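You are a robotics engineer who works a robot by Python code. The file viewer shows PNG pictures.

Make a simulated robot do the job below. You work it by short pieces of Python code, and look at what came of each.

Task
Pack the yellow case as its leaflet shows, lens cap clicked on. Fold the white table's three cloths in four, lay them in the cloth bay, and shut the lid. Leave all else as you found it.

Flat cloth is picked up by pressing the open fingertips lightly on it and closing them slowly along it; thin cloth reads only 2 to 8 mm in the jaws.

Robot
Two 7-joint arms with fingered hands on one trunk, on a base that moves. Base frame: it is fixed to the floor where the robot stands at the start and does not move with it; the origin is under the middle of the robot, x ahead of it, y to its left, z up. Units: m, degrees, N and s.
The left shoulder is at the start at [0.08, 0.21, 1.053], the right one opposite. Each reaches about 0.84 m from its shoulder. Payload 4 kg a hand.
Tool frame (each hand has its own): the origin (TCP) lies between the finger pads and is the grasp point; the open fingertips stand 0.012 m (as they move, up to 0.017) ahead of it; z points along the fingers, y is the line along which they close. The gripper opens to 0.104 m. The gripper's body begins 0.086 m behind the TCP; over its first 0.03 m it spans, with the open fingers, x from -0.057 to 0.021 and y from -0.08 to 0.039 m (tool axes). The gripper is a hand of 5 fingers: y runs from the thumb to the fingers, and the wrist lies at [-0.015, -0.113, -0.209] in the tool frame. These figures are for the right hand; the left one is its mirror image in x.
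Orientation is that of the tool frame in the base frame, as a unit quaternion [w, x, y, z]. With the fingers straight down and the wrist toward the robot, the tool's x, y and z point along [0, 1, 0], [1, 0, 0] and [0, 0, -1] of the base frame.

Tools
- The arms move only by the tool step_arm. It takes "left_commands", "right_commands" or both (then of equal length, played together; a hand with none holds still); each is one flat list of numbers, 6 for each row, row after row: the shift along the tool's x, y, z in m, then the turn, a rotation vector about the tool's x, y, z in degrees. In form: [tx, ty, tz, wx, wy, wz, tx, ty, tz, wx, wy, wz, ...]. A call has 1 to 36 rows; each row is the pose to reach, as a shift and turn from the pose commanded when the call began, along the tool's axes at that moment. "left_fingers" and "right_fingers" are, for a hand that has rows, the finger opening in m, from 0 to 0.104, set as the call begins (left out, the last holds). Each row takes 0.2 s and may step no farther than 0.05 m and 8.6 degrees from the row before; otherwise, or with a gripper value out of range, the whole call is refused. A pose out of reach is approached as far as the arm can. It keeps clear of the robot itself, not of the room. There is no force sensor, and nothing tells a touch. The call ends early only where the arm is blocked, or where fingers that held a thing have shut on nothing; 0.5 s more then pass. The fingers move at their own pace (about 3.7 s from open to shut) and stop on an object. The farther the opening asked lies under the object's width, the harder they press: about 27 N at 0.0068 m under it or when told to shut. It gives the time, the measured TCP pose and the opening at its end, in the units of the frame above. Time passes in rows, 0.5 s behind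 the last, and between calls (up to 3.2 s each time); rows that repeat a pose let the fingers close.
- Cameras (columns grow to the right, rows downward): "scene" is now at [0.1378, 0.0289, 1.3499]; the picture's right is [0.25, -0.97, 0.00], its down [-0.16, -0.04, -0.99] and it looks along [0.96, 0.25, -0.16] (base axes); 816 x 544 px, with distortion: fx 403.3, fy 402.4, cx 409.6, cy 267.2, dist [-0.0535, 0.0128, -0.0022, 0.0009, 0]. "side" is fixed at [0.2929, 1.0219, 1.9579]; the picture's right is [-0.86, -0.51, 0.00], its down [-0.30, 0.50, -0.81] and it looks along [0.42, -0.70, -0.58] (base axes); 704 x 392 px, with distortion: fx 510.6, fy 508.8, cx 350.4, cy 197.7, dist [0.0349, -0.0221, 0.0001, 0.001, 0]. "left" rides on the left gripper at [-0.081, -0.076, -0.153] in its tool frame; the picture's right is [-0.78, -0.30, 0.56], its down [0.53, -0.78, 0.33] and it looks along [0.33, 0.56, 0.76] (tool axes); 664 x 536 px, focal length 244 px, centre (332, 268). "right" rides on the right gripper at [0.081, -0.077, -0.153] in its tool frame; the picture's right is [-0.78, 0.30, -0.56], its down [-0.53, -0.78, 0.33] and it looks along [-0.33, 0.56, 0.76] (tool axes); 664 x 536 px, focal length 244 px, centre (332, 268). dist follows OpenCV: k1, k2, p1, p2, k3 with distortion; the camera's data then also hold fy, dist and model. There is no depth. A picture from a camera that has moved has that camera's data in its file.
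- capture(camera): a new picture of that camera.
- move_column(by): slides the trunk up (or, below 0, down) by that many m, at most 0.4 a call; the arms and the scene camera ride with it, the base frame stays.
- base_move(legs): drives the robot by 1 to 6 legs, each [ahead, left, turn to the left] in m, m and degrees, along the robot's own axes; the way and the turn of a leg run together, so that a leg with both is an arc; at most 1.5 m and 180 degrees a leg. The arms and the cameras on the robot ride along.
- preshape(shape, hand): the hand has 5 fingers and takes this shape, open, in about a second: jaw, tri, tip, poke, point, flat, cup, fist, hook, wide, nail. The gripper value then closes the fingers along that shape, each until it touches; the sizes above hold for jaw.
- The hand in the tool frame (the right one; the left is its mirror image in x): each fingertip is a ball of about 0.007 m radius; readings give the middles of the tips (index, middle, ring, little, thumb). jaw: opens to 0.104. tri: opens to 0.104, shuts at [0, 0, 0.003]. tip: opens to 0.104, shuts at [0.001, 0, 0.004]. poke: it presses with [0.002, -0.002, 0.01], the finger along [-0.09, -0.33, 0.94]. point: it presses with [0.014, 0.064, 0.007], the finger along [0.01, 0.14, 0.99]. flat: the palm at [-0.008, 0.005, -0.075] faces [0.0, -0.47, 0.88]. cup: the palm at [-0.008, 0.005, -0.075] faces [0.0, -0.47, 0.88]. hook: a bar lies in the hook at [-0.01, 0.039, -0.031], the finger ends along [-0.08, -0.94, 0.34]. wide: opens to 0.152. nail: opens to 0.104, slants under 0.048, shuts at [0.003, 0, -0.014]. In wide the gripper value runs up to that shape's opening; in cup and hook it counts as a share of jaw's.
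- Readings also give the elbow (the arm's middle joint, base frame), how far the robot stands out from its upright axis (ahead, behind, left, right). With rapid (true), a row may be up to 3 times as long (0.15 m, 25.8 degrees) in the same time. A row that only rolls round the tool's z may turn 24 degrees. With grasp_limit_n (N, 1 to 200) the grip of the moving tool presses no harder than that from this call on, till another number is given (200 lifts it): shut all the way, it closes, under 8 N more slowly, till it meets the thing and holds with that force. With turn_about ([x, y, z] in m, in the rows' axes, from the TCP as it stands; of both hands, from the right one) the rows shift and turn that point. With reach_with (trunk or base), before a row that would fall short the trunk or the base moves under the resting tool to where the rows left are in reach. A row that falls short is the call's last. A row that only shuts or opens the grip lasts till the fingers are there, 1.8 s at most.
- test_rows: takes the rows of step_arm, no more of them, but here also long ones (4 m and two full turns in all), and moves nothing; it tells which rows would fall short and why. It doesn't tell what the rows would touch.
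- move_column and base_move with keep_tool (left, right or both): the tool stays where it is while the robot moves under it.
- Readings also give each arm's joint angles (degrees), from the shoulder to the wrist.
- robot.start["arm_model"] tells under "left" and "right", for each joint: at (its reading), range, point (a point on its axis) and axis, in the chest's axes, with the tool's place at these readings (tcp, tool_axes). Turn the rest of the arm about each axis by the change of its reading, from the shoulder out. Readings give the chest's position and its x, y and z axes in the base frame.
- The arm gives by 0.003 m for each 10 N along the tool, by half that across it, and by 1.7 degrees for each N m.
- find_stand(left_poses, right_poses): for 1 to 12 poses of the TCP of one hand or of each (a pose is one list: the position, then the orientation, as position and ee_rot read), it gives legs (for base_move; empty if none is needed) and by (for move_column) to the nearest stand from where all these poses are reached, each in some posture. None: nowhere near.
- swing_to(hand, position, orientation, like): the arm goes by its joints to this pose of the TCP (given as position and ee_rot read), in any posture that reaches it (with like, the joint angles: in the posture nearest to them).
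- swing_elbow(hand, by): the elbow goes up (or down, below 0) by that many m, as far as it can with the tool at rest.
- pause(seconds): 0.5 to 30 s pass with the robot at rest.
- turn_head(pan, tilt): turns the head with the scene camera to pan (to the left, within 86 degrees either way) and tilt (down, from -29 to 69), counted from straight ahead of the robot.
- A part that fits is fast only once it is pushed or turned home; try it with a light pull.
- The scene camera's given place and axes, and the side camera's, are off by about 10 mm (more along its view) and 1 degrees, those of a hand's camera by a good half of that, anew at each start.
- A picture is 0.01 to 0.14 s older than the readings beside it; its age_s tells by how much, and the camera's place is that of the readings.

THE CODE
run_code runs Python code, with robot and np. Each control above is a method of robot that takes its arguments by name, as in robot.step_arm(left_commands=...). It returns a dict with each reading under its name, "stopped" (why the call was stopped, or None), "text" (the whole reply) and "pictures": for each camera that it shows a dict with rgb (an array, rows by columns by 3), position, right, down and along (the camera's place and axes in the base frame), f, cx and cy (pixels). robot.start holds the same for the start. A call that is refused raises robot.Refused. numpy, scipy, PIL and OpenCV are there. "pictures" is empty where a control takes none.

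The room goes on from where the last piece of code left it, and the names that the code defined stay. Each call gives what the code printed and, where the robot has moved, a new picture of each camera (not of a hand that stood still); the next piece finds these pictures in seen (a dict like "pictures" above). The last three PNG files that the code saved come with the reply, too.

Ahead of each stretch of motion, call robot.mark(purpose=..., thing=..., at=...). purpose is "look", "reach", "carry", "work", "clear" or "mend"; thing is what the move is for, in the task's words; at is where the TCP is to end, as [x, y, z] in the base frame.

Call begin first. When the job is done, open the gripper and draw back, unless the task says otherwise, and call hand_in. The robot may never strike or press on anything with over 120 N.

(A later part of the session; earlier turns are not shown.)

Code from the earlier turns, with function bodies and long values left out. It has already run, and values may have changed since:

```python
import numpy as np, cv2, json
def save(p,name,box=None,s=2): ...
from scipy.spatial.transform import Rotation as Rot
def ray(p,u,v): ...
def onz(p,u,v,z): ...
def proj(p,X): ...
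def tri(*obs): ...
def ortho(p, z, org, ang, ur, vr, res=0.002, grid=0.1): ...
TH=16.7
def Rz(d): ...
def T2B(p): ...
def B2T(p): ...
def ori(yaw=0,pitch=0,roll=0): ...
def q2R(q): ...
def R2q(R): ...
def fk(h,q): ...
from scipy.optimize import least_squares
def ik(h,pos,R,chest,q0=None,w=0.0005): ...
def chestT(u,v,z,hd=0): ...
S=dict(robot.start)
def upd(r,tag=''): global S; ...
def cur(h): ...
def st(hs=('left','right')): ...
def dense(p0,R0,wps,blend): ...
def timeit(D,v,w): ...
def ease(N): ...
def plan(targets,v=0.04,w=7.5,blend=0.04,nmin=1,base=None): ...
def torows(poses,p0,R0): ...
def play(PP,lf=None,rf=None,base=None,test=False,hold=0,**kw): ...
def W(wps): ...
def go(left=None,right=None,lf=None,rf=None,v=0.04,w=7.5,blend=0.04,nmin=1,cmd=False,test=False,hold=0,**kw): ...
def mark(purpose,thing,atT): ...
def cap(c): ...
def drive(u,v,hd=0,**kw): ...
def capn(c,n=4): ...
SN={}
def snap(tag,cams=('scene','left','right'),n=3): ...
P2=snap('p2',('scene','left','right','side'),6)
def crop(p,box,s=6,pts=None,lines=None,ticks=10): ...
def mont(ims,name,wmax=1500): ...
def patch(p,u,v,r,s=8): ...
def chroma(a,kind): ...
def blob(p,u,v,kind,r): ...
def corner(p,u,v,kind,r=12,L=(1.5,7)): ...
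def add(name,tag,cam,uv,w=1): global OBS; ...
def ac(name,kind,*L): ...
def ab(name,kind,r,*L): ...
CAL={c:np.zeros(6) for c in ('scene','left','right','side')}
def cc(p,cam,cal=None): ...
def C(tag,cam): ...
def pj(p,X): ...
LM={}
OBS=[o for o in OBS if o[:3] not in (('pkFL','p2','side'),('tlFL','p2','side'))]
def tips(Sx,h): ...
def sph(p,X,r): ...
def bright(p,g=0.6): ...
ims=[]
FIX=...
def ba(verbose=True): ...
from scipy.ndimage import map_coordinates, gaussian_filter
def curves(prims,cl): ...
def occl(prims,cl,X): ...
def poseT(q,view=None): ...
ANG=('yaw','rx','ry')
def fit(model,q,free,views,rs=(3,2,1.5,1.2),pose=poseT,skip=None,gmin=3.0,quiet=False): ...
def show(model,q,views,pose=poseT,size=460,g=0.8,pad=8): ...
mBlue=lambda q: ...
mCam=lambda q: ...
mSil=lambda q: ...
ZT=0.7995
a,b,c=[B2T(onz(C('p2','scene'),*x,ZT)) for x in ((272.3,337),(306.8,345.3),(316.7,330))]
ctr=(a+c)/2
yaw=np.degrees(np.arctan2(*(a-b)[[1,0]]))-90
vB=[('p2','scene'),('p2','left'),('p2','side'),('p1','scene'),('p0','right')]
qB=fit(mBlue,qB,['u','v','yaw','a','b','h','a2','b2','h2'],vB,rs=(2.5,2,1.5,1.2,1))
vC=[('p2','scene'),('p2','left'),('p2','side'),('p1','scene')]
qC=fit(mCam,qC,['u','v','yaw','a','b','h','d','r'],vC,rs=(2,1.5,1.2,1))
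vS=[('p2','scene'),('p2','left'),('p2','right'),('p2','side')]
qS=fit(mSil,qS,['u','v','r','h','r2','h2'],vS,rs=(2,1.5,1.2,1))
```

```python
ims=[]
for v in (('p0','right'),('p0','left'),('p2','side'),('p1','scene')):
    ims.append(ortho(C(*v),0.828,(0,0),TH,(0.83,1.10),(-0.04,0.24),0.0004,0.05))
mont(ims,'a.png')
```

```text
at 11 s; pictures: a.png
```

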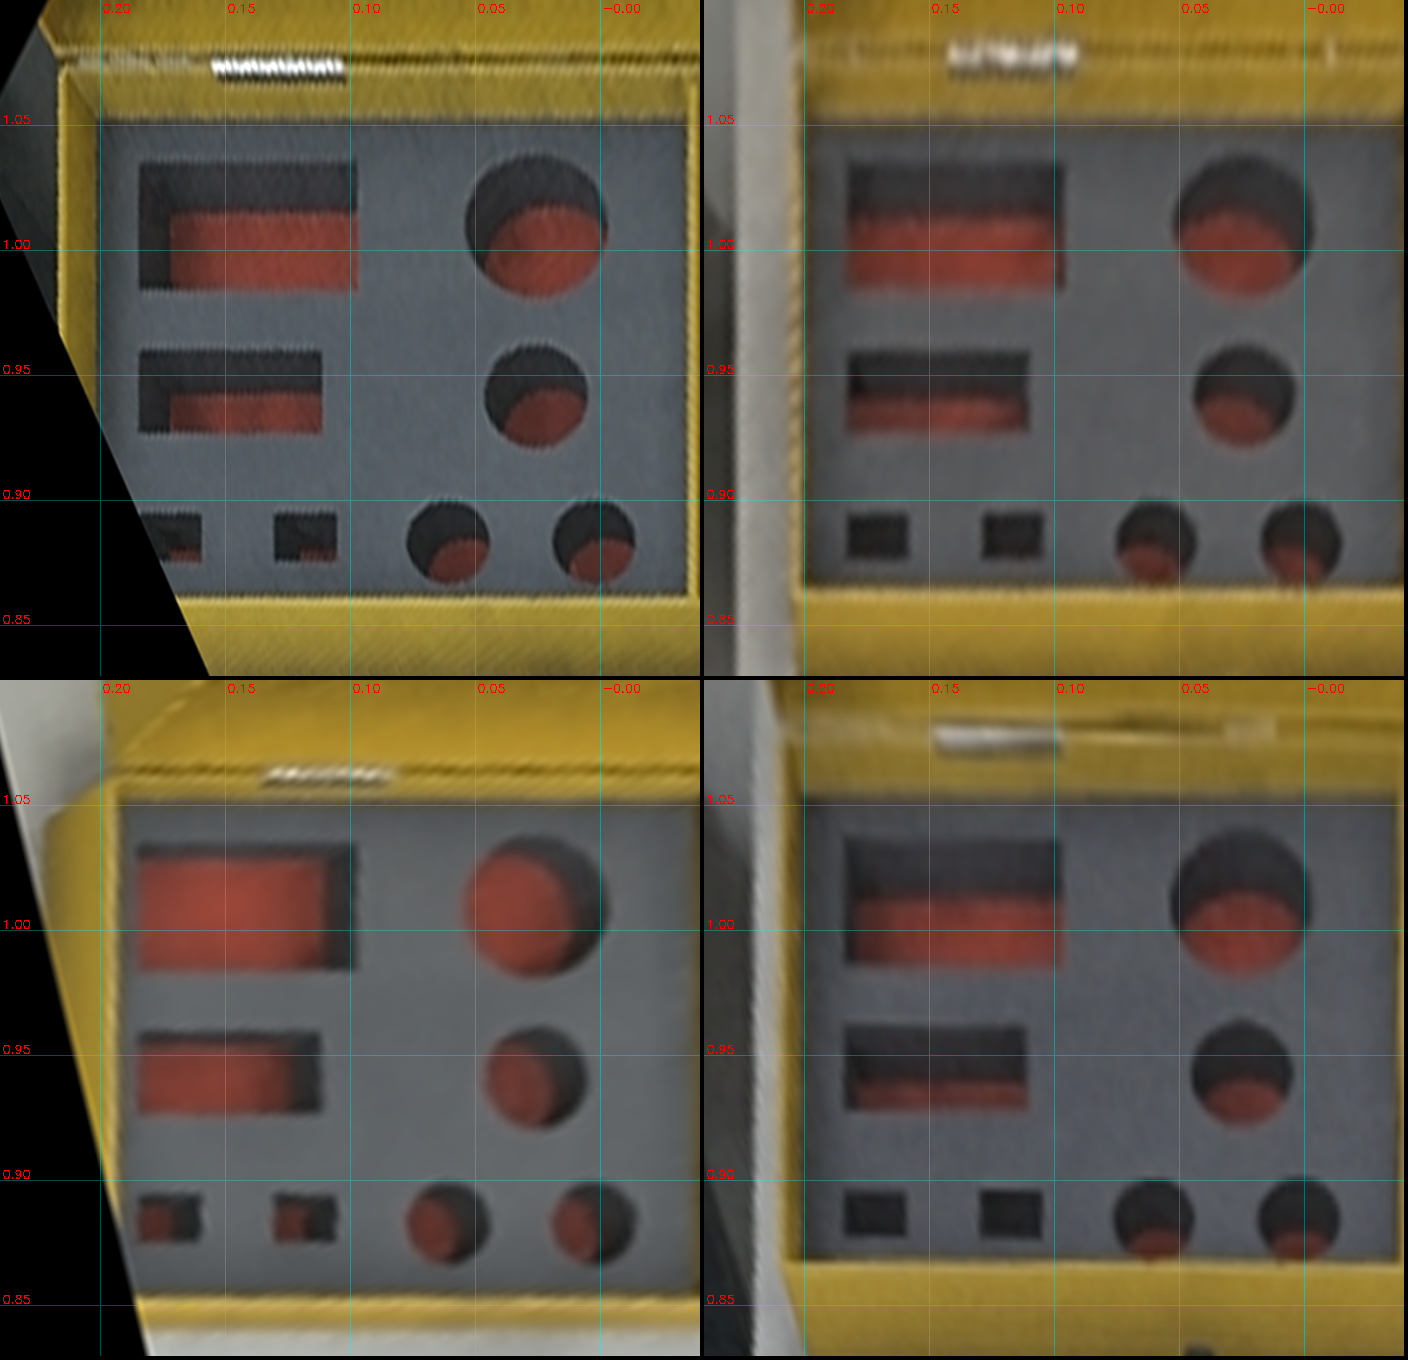

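```python
PK={'blue':('rect',1.0098,0.1405,0.051,0.088),'cam':('rect',0.9435,0.148,0.033,0.073),'r1':('rect',0.8855,0.1717,0.019,0.025),'r2':('rect',0.8855,0.1175,0.019,0.025),
    'sil':('circ',1.0095,0.0255,0.0285),'lens':('circ',0.9415,0.0255,0.0205),'g1':('circ',0.8835,0.0605,0.0165),'g2':('circ',0.8835,0.0025,0.0165)}
def mFoam(q):
    o=[]
    for k,x in PK.items():
        if x[0]=='rect': o.append(('rect',q[k+'u']-0.95,q[k+'v']-0.08,-0.001,0,q[k+'a'],q[k+'b']))
        else: o.append(('circ',q[k+'u']-0.95,q[k+'v']-0.08,0,0,q[k+'r']))
    return o
qF=dict(u=0.95,v=0.08,z=0.8275,yaw=0)
for k,x in PK.items():
    qF[k+'u'],qF[k+'v']=x[1:3]
    if x[0]=='rect': qF[k+'a'],qF[k+'b']=x[3:5]
    else: qF[k+'r']=x[3]
vF=[('p0','right'),('p0','left'),('p2','side'),('p1','scene')]
qF=fit(mFoam,qF,[k for k in qF if k not in('u','v')],vF,rs=(1.5,1.2,1))
def armpts(Sx,h):
    _,_,pts,axs=fk(h,Sx[h+'_joint angles']); cR=np.array(Sx['chest axes']).T; return pts@cR.T+Sx['chest position'],axs@cR.T
def cylL(p,c,a,r,hl):
    e=np.cross(a,[0,0,1]);e/=np.linalg.norm(e);g=np.cross(a,e);t=np.linspace(0,2*np.pi,40)
    return [pj(p,c+s*hl*a+r*(np.outer(np.cos(t),e)+np.outer(np.sin(t),g))) for s in(-1,1)]
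ims=[]
for cam,h in (('scene','left'),('scene','right'),('side','left')):
    p=C('p2',cam); pts,axs=armpts(P2['S'],h); c=pj(p,pts[5])[0]; r=110 if cam=='scene' else 40
    ims.append(crop(p,(c[0]-r,c[1]-r,c[0]+r,c[1]+r),220/r,lines=cylL(p,pts[5],axs[5],0.04,0.04),ticks=0))
sh=lambda q:[('box',0,0,0,q['h'],q['a'],q['b'])]
qSh=fit(sh,dict(u=1.05,v=-0.53,z=1.148,yaw=0,h=0.018,a=0.21,b=0.47),['u','v','z','h','a','b'],[('p2','scene'),('p2','side'),('p1','scene'),('p2','left'),('p0','right'),('p1','right')],rs=(6,4,3,2,1.5))
mont(ims+show(sh,qSh,[('p2','scene'),('p2','side'),('p0','right')]),'a.png')
```

```text
{'u': 0.95, 'v': 0.08, 'z': 0.8287, 'yaw': -0.16, 'blueu': 1.009, 'bluev': 0.1406, 'bluea': 0.0508, 'blueb': 0.0874, 'camu': 0.9428, 'camv': 0.1475, 'cama': 0.0331, 'camb': 0.0732, 'r1u': 0.8847, 'r1v': 0.1713, 'r1a': 0.0188, 'r1b': 0.0248, 'r2u': 0.8849, 'r2v': 0.1174, 'r2a': 0.019, 'r2b': 0.0251, 'silu': 1.0094, 'silv': 0.0255, 'silr': 0.0284, 'lensu': 0.9413, 'lensv': 0.0253, 'lensr': 0.0204, 'g1u': 0.8828, 'g1v': 0.0603, 'g1r': 0.0165, 'g2u': 0.883, 'g2v': 0.0021, 'g2r': 0.0165} n [274, 287, 286, 288] mad 0.14
{'u': 1.0654, 'v': -0.5402, 'z': 1.1507, 'yaw': 0, 'h': 0.0119, 'a': 0.22, 'b': 0.4787} n [46, 69, 67, 18, 71, 26] mad 0.24
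at 11 s; pictures: a.png
```

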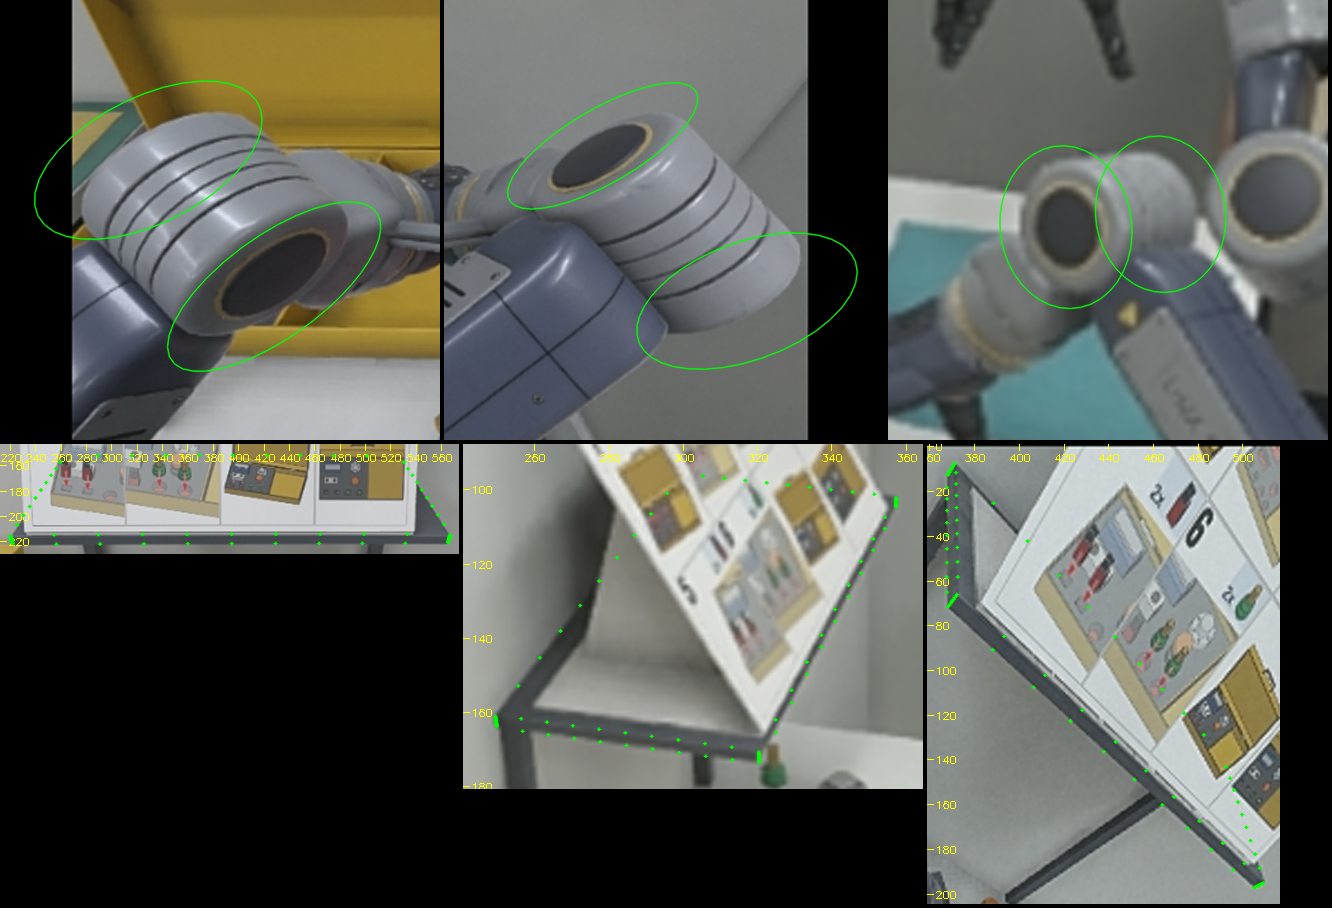

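```python
def chest(): return np.array(S['chest position']),np.array(S['chest axes']).T
def simswing(h,q1,n=6):
    q0=np.array(S[h+'_joint angles']); cp,cR=chest()
    for t in np.linspace(0,1,n):
        a,b,pts,_=fk(h,q0+(q1-q0)*t); print(B2T(cR@a+cp).round(3),'elb',B2T(cR@pts[3]+cp).round(3),'wr',B2T(cR@pts[5]+cp).round(3))
qn,e,ew=ik('right',T2B((0.90,-0.755,0.93)),ori(0),chest(),np.array([10,35,-10,90,10,-80,10.]),w=0.003); print(qn,e,ew)
simswing('right',qn)
mark('reach','silver adapter and blue gripper (leaflet step 2)',(0.90,-0.755,0.93))
upd(robot.preshape(shape='tri',hand='right')); upd(robot.preshape(shape='tri',hand='left'))
print(S['right_fingertips'],S['left_fingertips']); st()
```

```text
[ 12.  32. -14.  98.   6. -92.   4.] 0.0 [[ 0.565 -0.792  0.937]
 [ 0.787 -0.77   1.139]]
[ 0.784 -0.804  0.981] elb [ 0.596 -0.598  1.01 ] wr [ 0.671 -0.827  1.19 ]
[ 0.833 -0.82   1.018] elb [ 0.608 -0.641  0.991] wr [ 0.696 -0.824  1.213]
[ 0.87  -0.817  1.036] elb [ 0.61  -0.685  0.974] wr [ 0.721 -0.814  1.223]
[ 0.894 -0.802  1.028] elb [ 0.603 -0.726  0.96 ] wr [ 0.746 -0.799  1.214]
[ 0.905 -0.781  0.991] elb [ 0.587 -0.763  0.947] wr [ 0.769 -0.784  1.186]
[ 0.899 -0.757  0.932] elb [ 0.565 -0.793  0.937] wr [ 0.785 -0.77   1.141]
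[[0.0083, 0.0579, 0.0032], [-0.0089, 0.0589, 0.0042], [-0.0243, -0.0068, -0.0546], [-0.0368, -0.0086, -0.0609], [-0.0005, -0.0598, 0.0013]] [[-0.0074, 0.0571, 0.0029], [0.0089, 0.059, 0.0044], [0.025, -0.0066, -0.052], [0.0369, -0.0091, -0.0568], [0.0, -0.059, 0.0015]]
t 12.7 base T [ 0.3532 -0.5434] -0.9 chest z 1.2019 head [-0.1, 38.0]
left [ 0.7925 -0.312   0.9816] y [ 0.995 -0.096 -0.003] z [-0.003  0.001 -1.   ] gap 0.102 tri q [69.7, 58.3, -73.6, 123.0, 47.2, -88.8, 32.8] elb [ 0.506 -0.094  1.039]
right [ 0.787  -0.8028  0.9805] y [0.998 0.069 0.001] z [ 0.001 -0.002 -1.   ] gap 0.1023 tri q [-39.5, 51.7, 68.6, 122.4, -26.2, -107.4, -54.5] elb [ 0.595 -0.597  1.01 ]
at 13 s; pictures: scene, side
```

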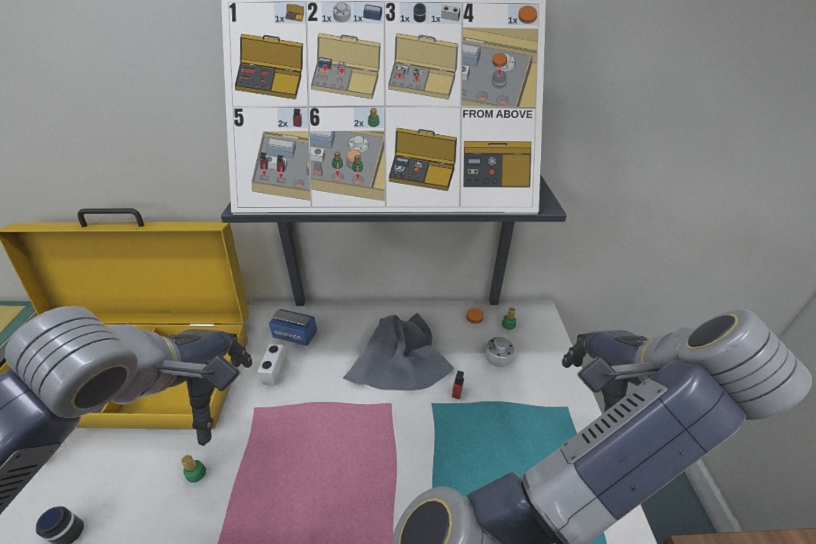

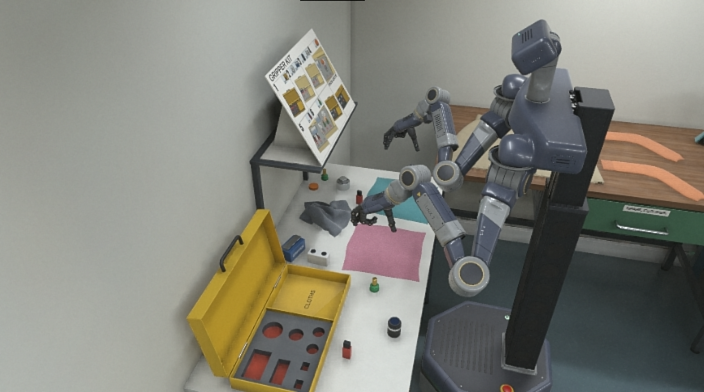

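```python
qn,e,ew=ik('right',T2B((0.87,-0.755,0.925)),ori(0),chest(),np.array([20,35,-22,95,15,-80,10.]),w=0.003); print(qn,e,ew)
mark('reach','silver adapter and blue gripper (leaflet step 2)',(1.003,-0.746,0.882))
upd(robot.swing_to(hand='right',position=T2B((0.87,-0.755,0.925)).tolist(),orientation=R2q(ori(0)),like=qn.tolist()))
st(['right'])
a=dict(left=[((0.93,-0.325,0.905),ori(-14)),((0.99,-0.315,0.89),ori(-17.3)),((qB['u'],qB['v'],0.885),ori(-17.3))],right=[((0.94,-0.75,0.89),ori(0)),((qS['u'],qS['v'],0.875),ori(0))])
r=go(**a,test=True)
```

```text
[ 22.  28. -25. 104.   9. -93.   8.] 0.0 [[ 0.541 -0.813  0.929]
 [ 0.757 -0.77   1.134]]
t 16.0 base T [ 0.3532 -0.5434] -0.9 chest z 1.2026 head [-0.1, 38.0]
right [ 0.8698 -0.7552  0.925 ] y [ 1.    -0.     0.003] z [ 0.003 -0.    -1.   ] gap 0.102 tri q [20.8, 27.6, -23.8, 105.1, 8.8, -92.8, 6.8] elb [ 0.538 -0.809  0.928]
9 rows; every row is in reach
left fingertips at the last pose, as now bent (base frame): [[1.175, -0.008, 0.882], [1.176, 0.009, 0.881], [1.11, 0.026, 0.94], [1.11, 0.037, 0.946], [1.057, 0.001, 0.883]]
right fingertips at the last pose, as now bent (base frame): [[1.229, -0.402, 0.871], [1.235, -0.418, 0.87], [1.176, -0.452, 0.93], [1.178, -0.463, 0.936], [1.118, -0.443, 0.873]]
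at 16 s; pictures: scene, right, side
```

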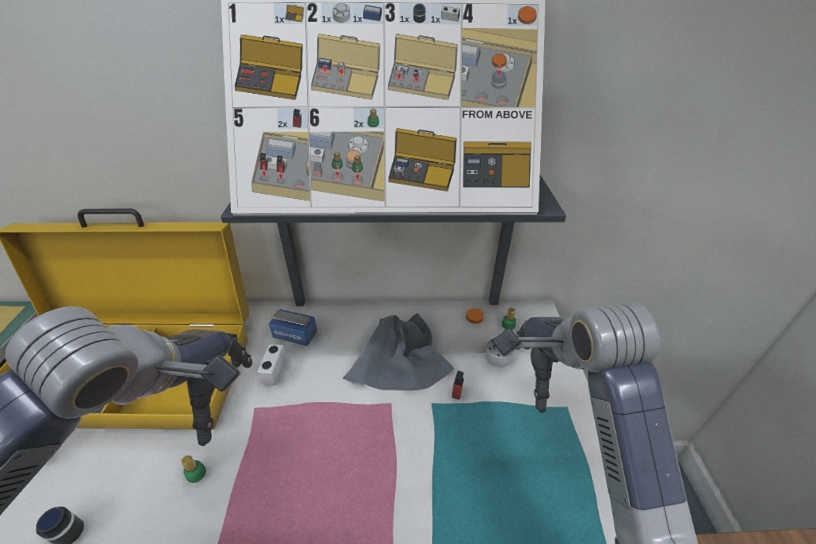

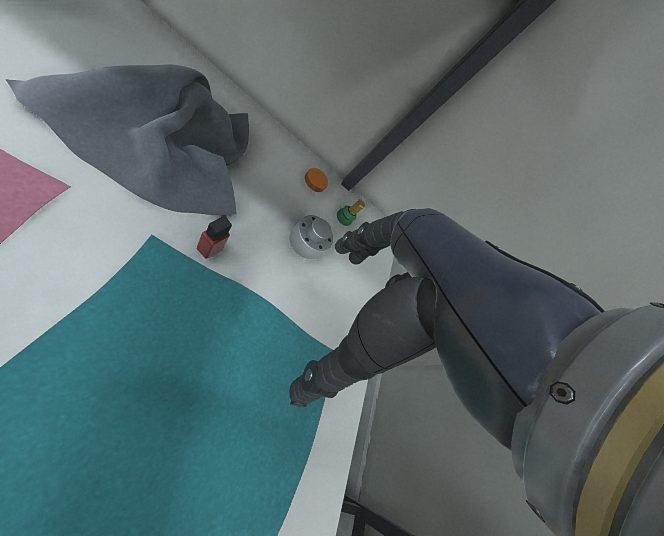

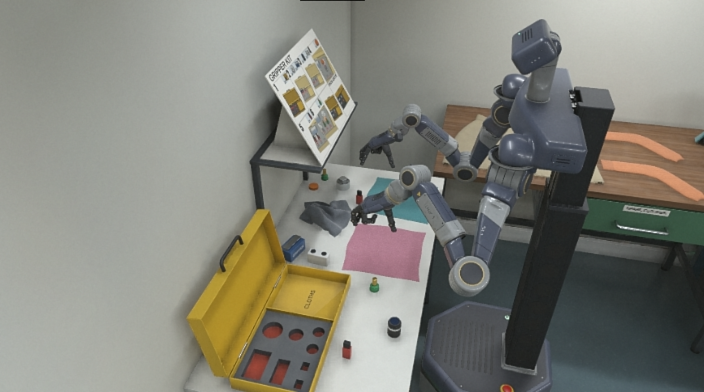

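```python
snap('p3',('right',))
print('posts',B2T(onz(C('p2','scene'),299.7,305.5,ZT)),B2T(onz(C('p2','scene'),493.7,304.4,ZT)))
r=go(**a,lf=0.064,rf=0.048,nmin=11)
st(); print(S['right_fingertips'],S['left_fingertips'])
snap('p4')
qB2=fit(mBlue,qB,['u','v','yaw'],[('p4','left')],rs=(3,2,1.5)); qS2=fit(mSil,qS,['u','v'],[('p4','right')],rs=(3,2,1.5))
mont(show(mBlue,qB,[('p4','left')],pad=30,size=700)+show(mSil,qS,[('p4','right')],pad=30,size=700),'a.png')
```

```text
posts [ 1.1579 -0.315   0.7995] [ 1.1576 -0.7659  0.7995]
t 18.8 base T [ 0.3532 -0.5434] -0.9 chest z 1.202 head [-0.1, 38.0]
left [ 1.0702 -0.3212  0.8852] y [ 0.955 -0.295  0.   ] z [ 0.  0. -1.] gap 0.0645 tri q [27.4, 68.7, -65.1, 43.0, 61.8, -53.1, -7.0] elb [ 0.672 -0.196  1.085]
right [ 1.0035 -0.7463  0.8747] y [ 1.    -0.    -0.003] z [-0.003  0.    -1.   ] gap 0.0477 tri q [12.7, 43.3, -22.5, 68.5, 10.7, -72.1, 8.6] elb [ 0.612 -0.809  0.971]
[[0.0087, 0.0307, 0.004], [-0.0095, 0.031, 0.0042], [-0.0243, -0.0068, -0.0546], [-0.0361, -0.008, -0.0629], [0.0001, -0.0322, 0.0036]] [[-0.0094, 0.0393, 0.0038], [0.0087, 0.0386, 0.0033], [0.0246, -0.0064, -0.0556], [0.0358, -0.0084, -0.0612], [0.0003, -0.0398, 0.0028]]
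{'u': 1.0697, 'v': -0.3221, 'z': 0.7995, 'yaw': -16.7, 'a': 0.0448, 'b': 0.0832, 'h': 0.0437, 'a2': 0.0263, 'b2': 0.0821, 'h2': 0.0506} n [101] mad 0.38
{'u': 1.0034, 'v': -0.7468, 'z': 0.7995, 'r': 0.0264, 'h': 0.0305, 'r2': 0.0153, 'h2': 0.0432} n [109] mad 0.23
at 19 s; pictures: scene, right, left, side, a.png
```

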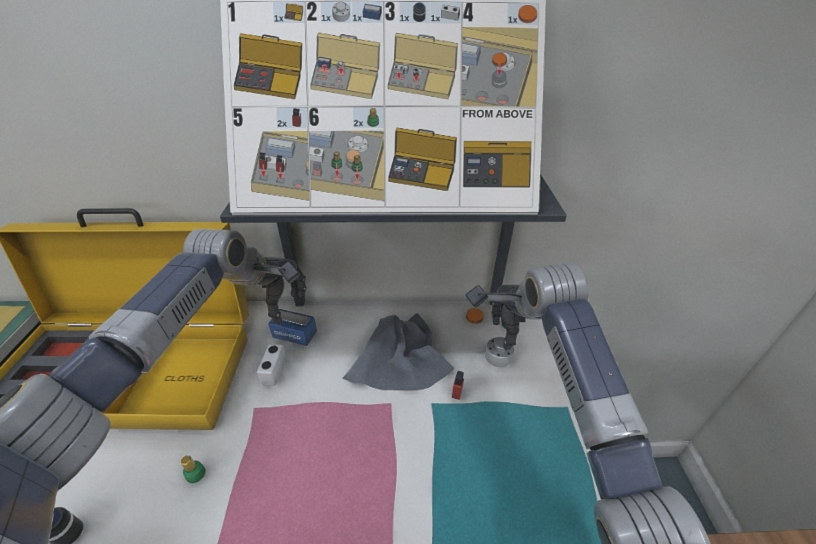

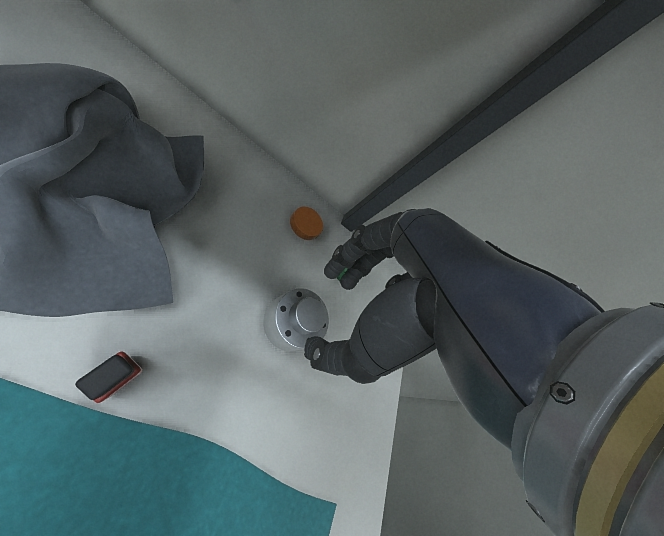

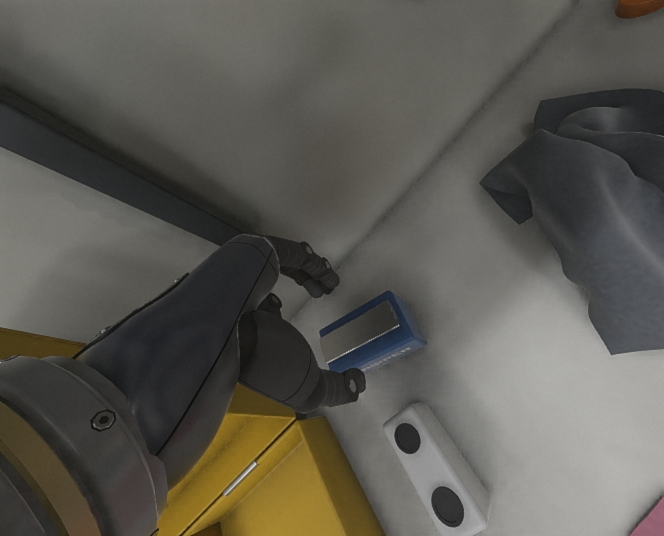

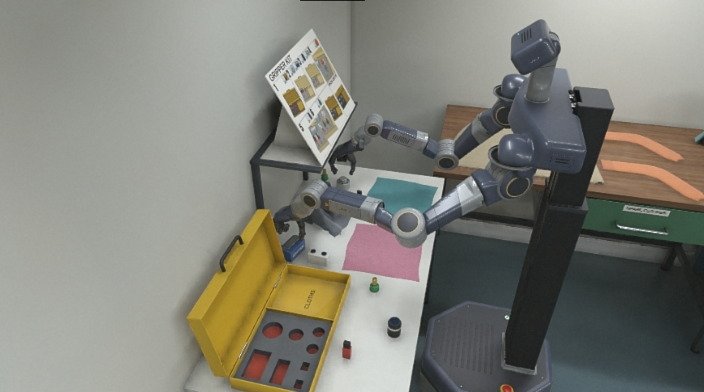

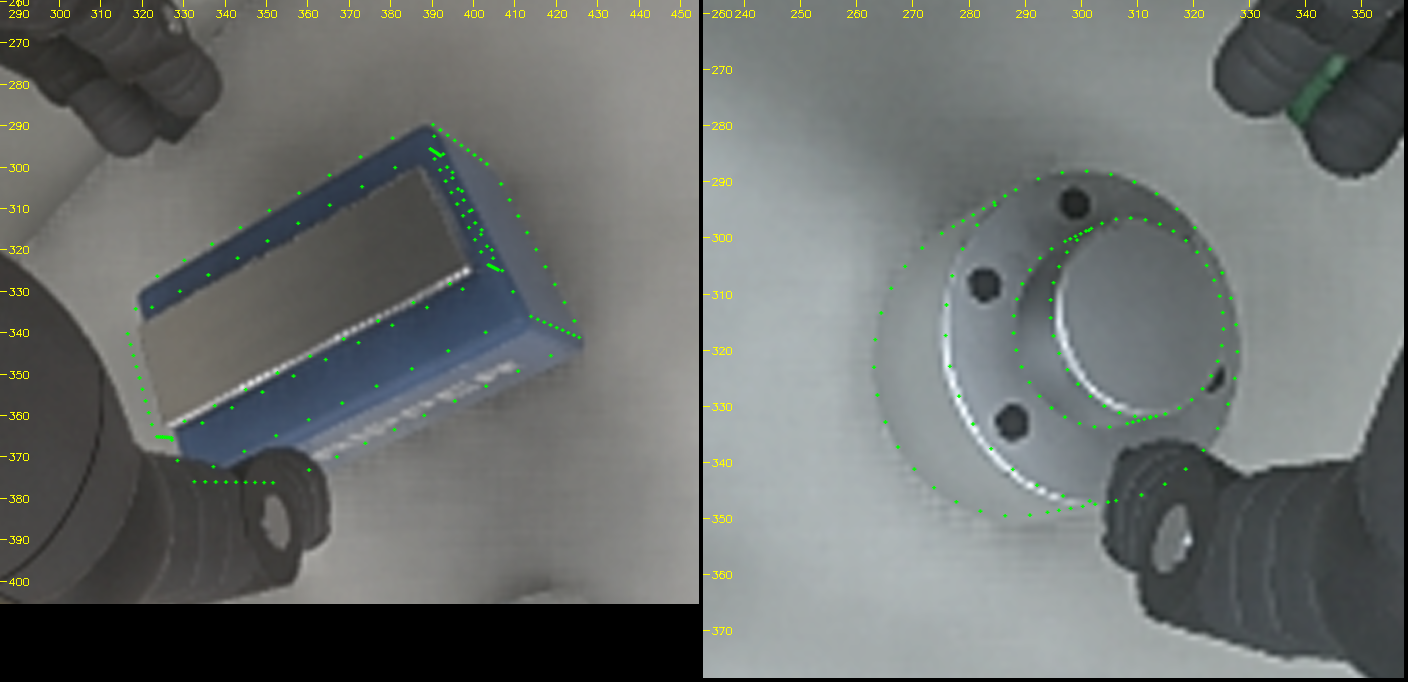

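```python
qB=fit(mBlue,dict(qB,b2=0.073,a2=0.025),['u','v','yaw','a','b','h','a2','b2','h2'],[('p4','left'),('p2','left'),('p2','scene'),('p2','side')],rs=(2,1.5,1.2))
qS=fit(mSil,qS,['u','v','r','h','r2','h2'],[('p4','right'),('p3','right'),('p2','scene'),('p2','left')],rs=(1.5,1.2))
mark('reach','silver adapter and blue gripper (leaflet step 2)',(qS['u'],qS['v'],0.8425))
r=go(left=[((qB['u'],qB['v'],0.838),ori(qB['yaw']))],right=[((qS['u'],qS['v'],0.8425),ori(0))],v=0.02)
def grip(l=None,r=None,n=None,rows=1):
    a={}
    if l is not None: a.update(left_commands=[0.]*6*rows,left_fingers=l)
    if r is not None: a.update(right_commands=[0.]*6*rows,right_fingers=r)
    if n is not None: a['grasp_limit_n']=n
    x=upd(robot.step_arm(**a))
    for h,g in (('left',l),('right',r)):
        if g is not None: print(h,'gap',S[h+'_finger_gap'],[S[h+'_fingertips'][i] for i in (0,1,4)],B2T(cur(h)[0]))
    return x
r=grip(0,0,15)
snap('p5')
mont([crop(bright(SN['p5']['left']),(290,260,450,420),4.5),crop(bright(SN['p5']['right']),(240,240,380,380),5)],'a.png')
```

```text
{'u': 1.0704, 'v': -0.3203, 'z': 0.7995, 'yaw': -17.51, 'a': 0.0438, 'b': 0.0838, 'h': 0.044, 'a2': 0.0229, 'b2': 0.0765, 'h2': 0.0497} n [132, 143, 147, 136] mad 0.23
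{'u': 1.0033, 'v': -0.7464, 'z': 0.7995, 'r': 0.0264, 'h': 0.0307, 'r2': 0.0151, 'h2': 0.0439} n [106, 119, 115, 83] mad 0.22
left gap 0.0417 [[-0.0089, 0.0277, 0.0041], [0.009, 0.0269, 0.0049], [0.0002, -0.0296, 0.0031]] [ 1.0707 -0.3198  0.8372]
right gap 0.0207 [[0.0086, 0.0175, 0.0043], [-0.0087, 0.017, 0.0046], [-0.0001, -0.0201, 0.0032]] [ 1.0036 -0.7462  0.8425]
at 23 s; pictures: scene, right, left, side, a.png
```

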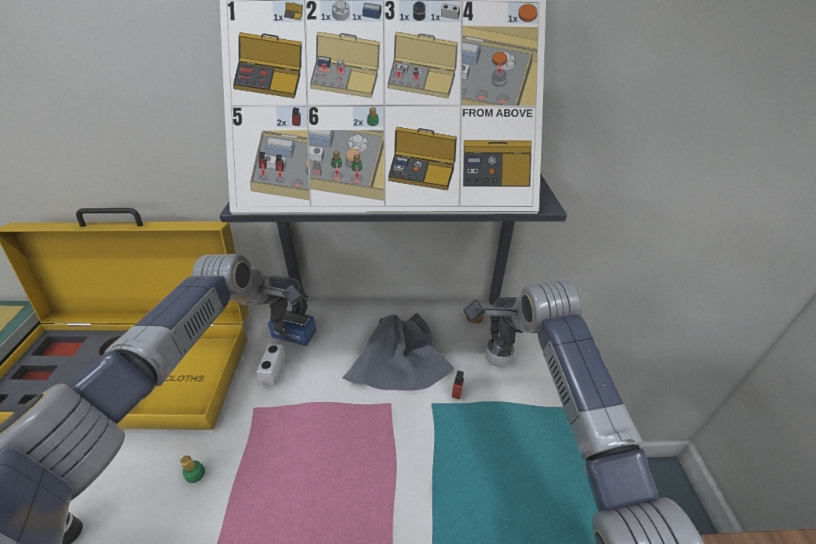

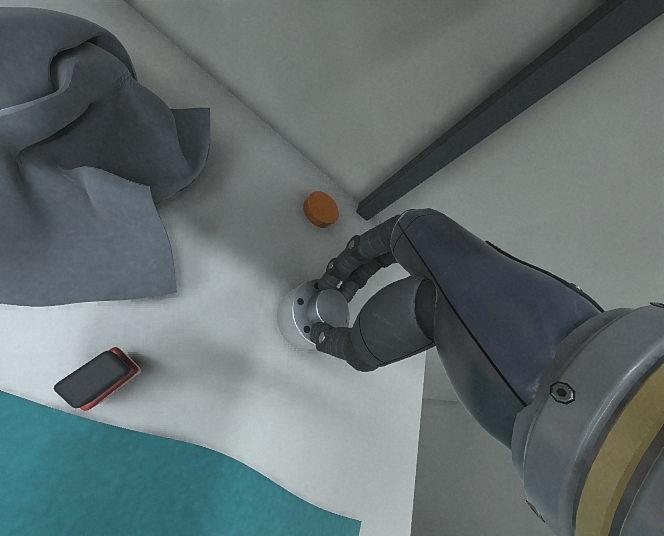

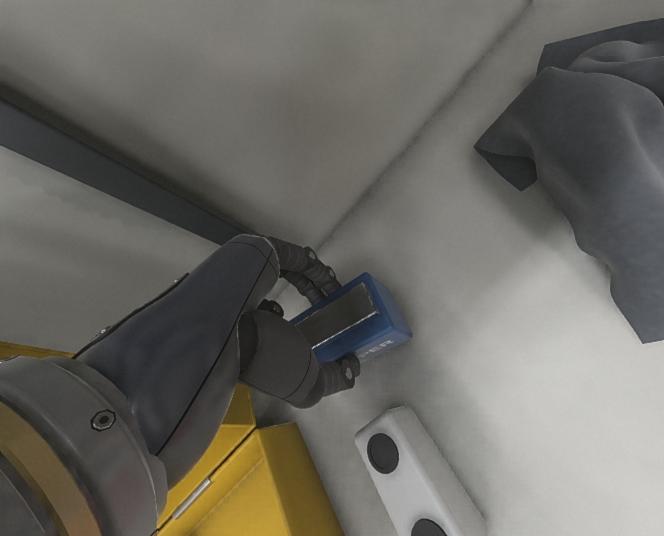

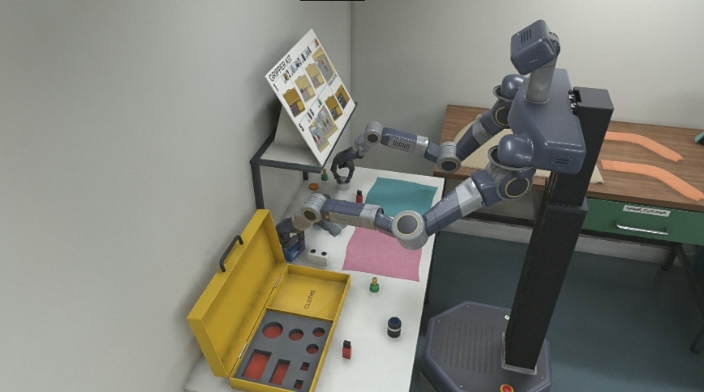

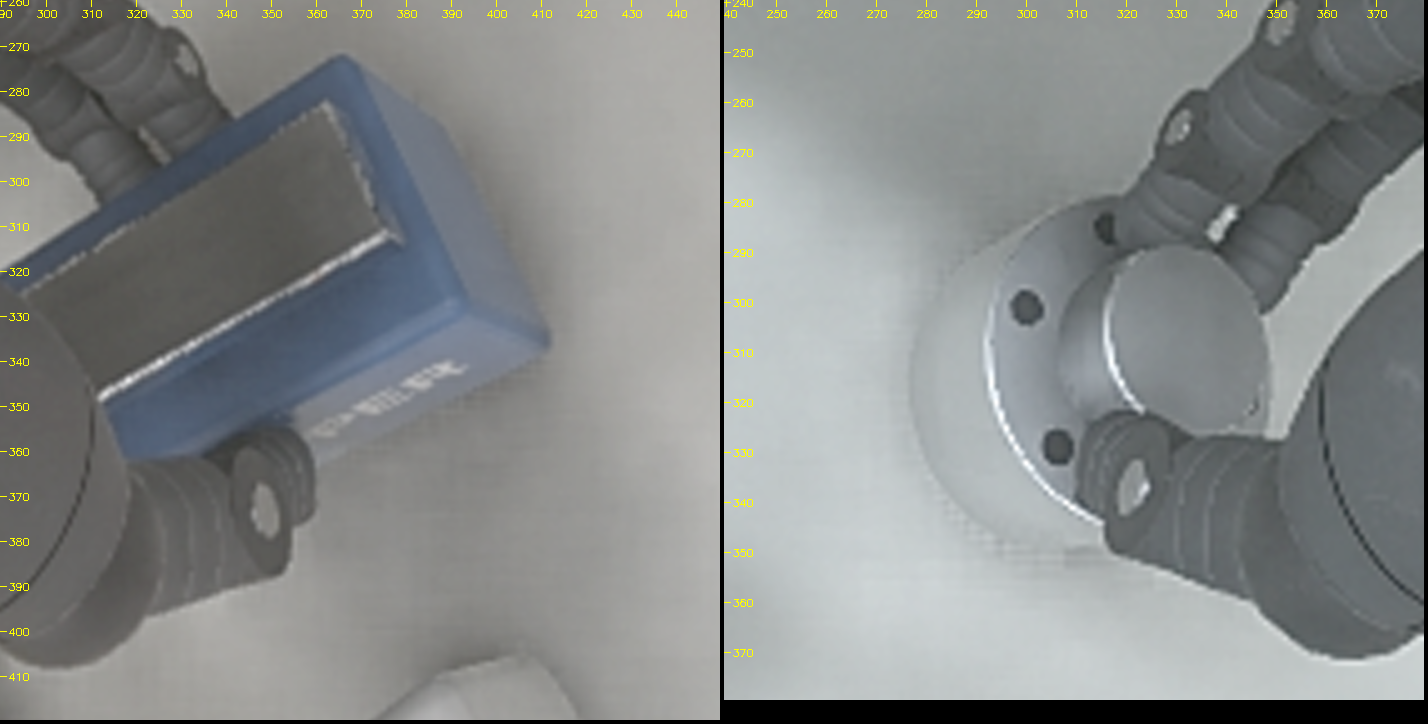

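```python
mark('carry','blue gripper and silver adapter to their pockets',(0.90,-0.27,0.925))
r=go(left=[((qB['u'],qB['v'],0.895),ori(qB['yaw']),0.025),((0.99,-0.315,0.897),ori(-10)),((0.92,-0.31,0.925),ori(0))],
     right=[((qS['u'],qS['v'],0.89),ori(0),0.025),((0.89,-0.72,0.93),ori(10))],blend=0.02)
st(); snap('p6')
mRed=lambda q:[('box',0,0,0,q['h'],q['a'],q['b']),('box',q['o'],0,q['h'],q['h2'],q['a2'],q['b2'])]
mLens=lambda q:[('cyl',0,0,0,q['h'],q['r'])]
print('lens',B2T(tri((C('p0','right'),138,239),(C('p0','left'),484,170),(C('p2','side'),394.5,321.5))[0]))
for su,sv in ((0.38,-0.03),):
  ch=chestT(su,sv,1.2)
  for h,p,R in (('left',(1.009,0.14,0.85),ori(0)),('right',(1.009,0.025,0.85),ori(25)),('right',(0.972,-0.30,0.835),ori(85)),('right',(0.943,0.1475,0.85),ori(0)),('right',(0.943,0.1475,0.90),ori(0)),('left',(0.675,-0.055,0.845),ori(-50)),('left',(0.675,-0.055,0.92),ori(-50)),('left',(0.941,0.025,0.86),ori(-20))):
    print(h,p,*ik(h,T2B(p),R,ch,np.array([20,35,-22,95,15,-80,10.])*(1 if h=='right' else np.array([1,1,1,1,1,1,1]))))
```

```text
t 25.5 base T [ 0.3532 -0.5434] -0.9 chest z 1.2022 head [-0.1, 38.0]
left [ 0.9196 -0.31    0.9259] y [1.    0.002 0.006] z [ 0.006 -0.001 -1.   ] gap 0.0414 tri q [53.3, 59.7, -74.9, 94.9, 39.2, -74.1, 34.2] elb [ 0.573 -0.121  1.047]
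right [ 0.8896 -0.7197  0.93  ] y [0.985 0.173 0.004] z [ 0.004 -0.002 -1.   ] gap 0.0201 tri q [17.1, 31.7, -23.8, 100.3, 13.9, -91.4, 2.1] elb [ 0.56  -0.808  0.937]
lens [ 0.6803 -0.0694  0.8456]
left (1.009, 0.14, 0.85) [ 13.  38. -26.  72.   8. -71.  14.] 0.0 [[0.623 0.225 0.954]
 [0.895 0.155 1.059]]
right (1.009, 0.025, 0.85) [-11.  50. -30.  53.  16. -62.  11.] 0.0 [[ 0.675 -0.209  0.995]
 [ 0.913 -0.037  1.059]]
right (0.972, -0.3, 0.835) [ 22.  59. -12.  30.  47. -95. -99.] 0.0 [[ 0.687 -0.337  1.031]
 [ 0.977 -0.414  1.044]]
right (0.943, 0.1475, 0.85) [-34.  57. -33.  42.  -4. -73.  59.] 0.0 [[ 0.665 -0.117  1.023]
 [ 0.83   0.133  1.059]]
right (0.943, 0.1475, 0.9) [-33.  60. -32.  46.  -2. -80.  56.] 0.0 [[ 0.674 -0.114  1.036]
 [ 0.83   0.133  1.109]]
left (0.675, -0.055, 0.845) [ -2.  -8. -36. 122.   4. -80. -13.] 0.0 [[0.4   0.193 0.906]
 [0.614 0.042 1.054]]
left (0.675, -0.055, 0.92) [  2.   9. -46. 130.   9. -98.  -0.] 0.0 [[0.489 0.194 0.902]
 [0.614 0.042 1.129]]
left (0.941, 0.025, 0.86) [  7.  32. -32.  85.  13. -75.   7.] 0.0 [[0.602 0.208 0.939]
 [0.839 0.078 1.069]]
at 25 s; pictures: scene, right, left, side
```

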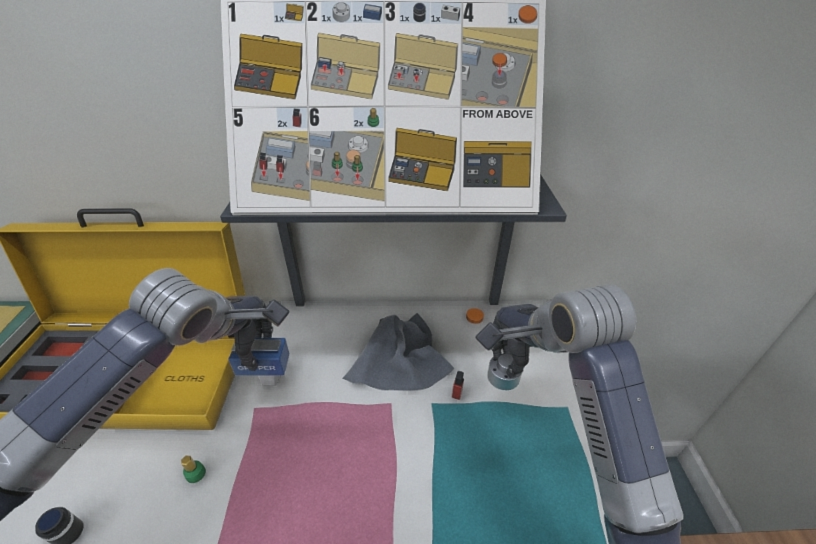

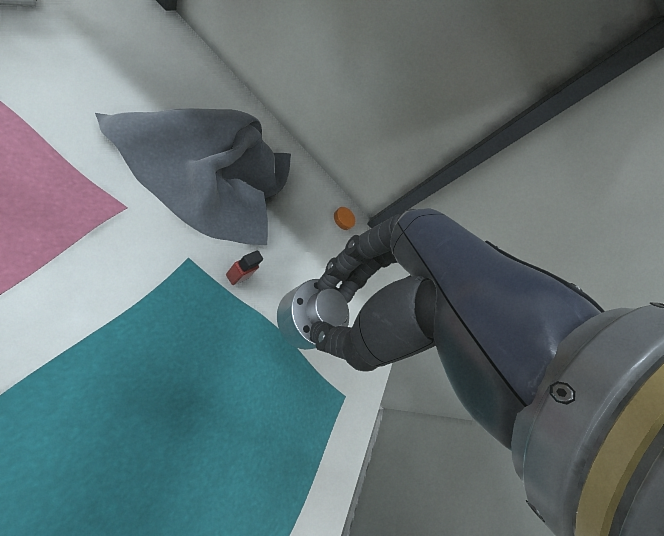

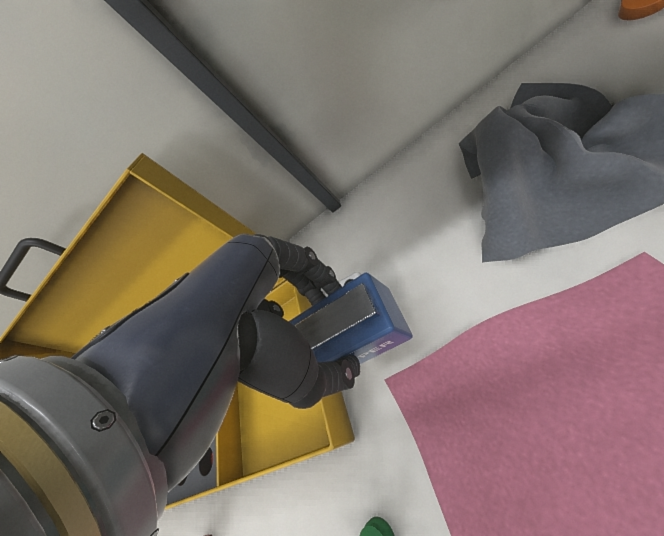

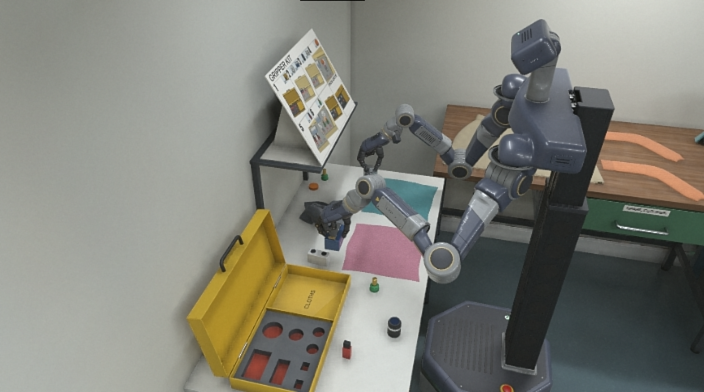

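```python
mark('carry','blue gripper and silver adapter to their pockets',(0.945,0.19,0.925))
r=drive(0.38,-0.04); st(); snap('p7')
for v in (('p7','scene'),('p7','left'),('p7','right')):
    x=fit(mFoam,qF,['u','v','yaw'],[v],rs=(4,3,2,1.5),quiet=True); print(v,[round(x[k],4) for k in('u','v','yaw')])
mont(show(mFoam,qF,[('p7','scene'),('p7','left'),('p7','right')],size=720),'a.png')
```

```text
t 29.0 base T [ 0.3731 -0.0643] 0.6 chest z 1.2022 head [-0.1, 38.0]
left [0.938  0.1877 0.9259] y [1.    0.027 0.003] z [ 0.003 -0.    -1.   ] gap 0.0408 tri q [53.3, 59.8, -74.8, 94.7, 39.3, -74.2, 34.1] elb [0.587 0.368 1.047]
right [ 0.9179 -0.2227  0.9301] y [0.981 0.196 0.002] z [ 0.003 -0.003 -1.   ] gap 0.0198 tri q [17.1, 31.8, -23.8, 100.2, 13.9, -91.4, 2.1] elb [ 0.591 -0.319  0.938]
('p7', 'scene') [0.949, 0.0795, -0.1572]
('p7', 'left') [0.9486, 0.0793, -0.1153]
('p7', 'right') [0.9491, 0.081, -0.0825]
at 29 s; pictures: scene, right, left, side, a.png
```

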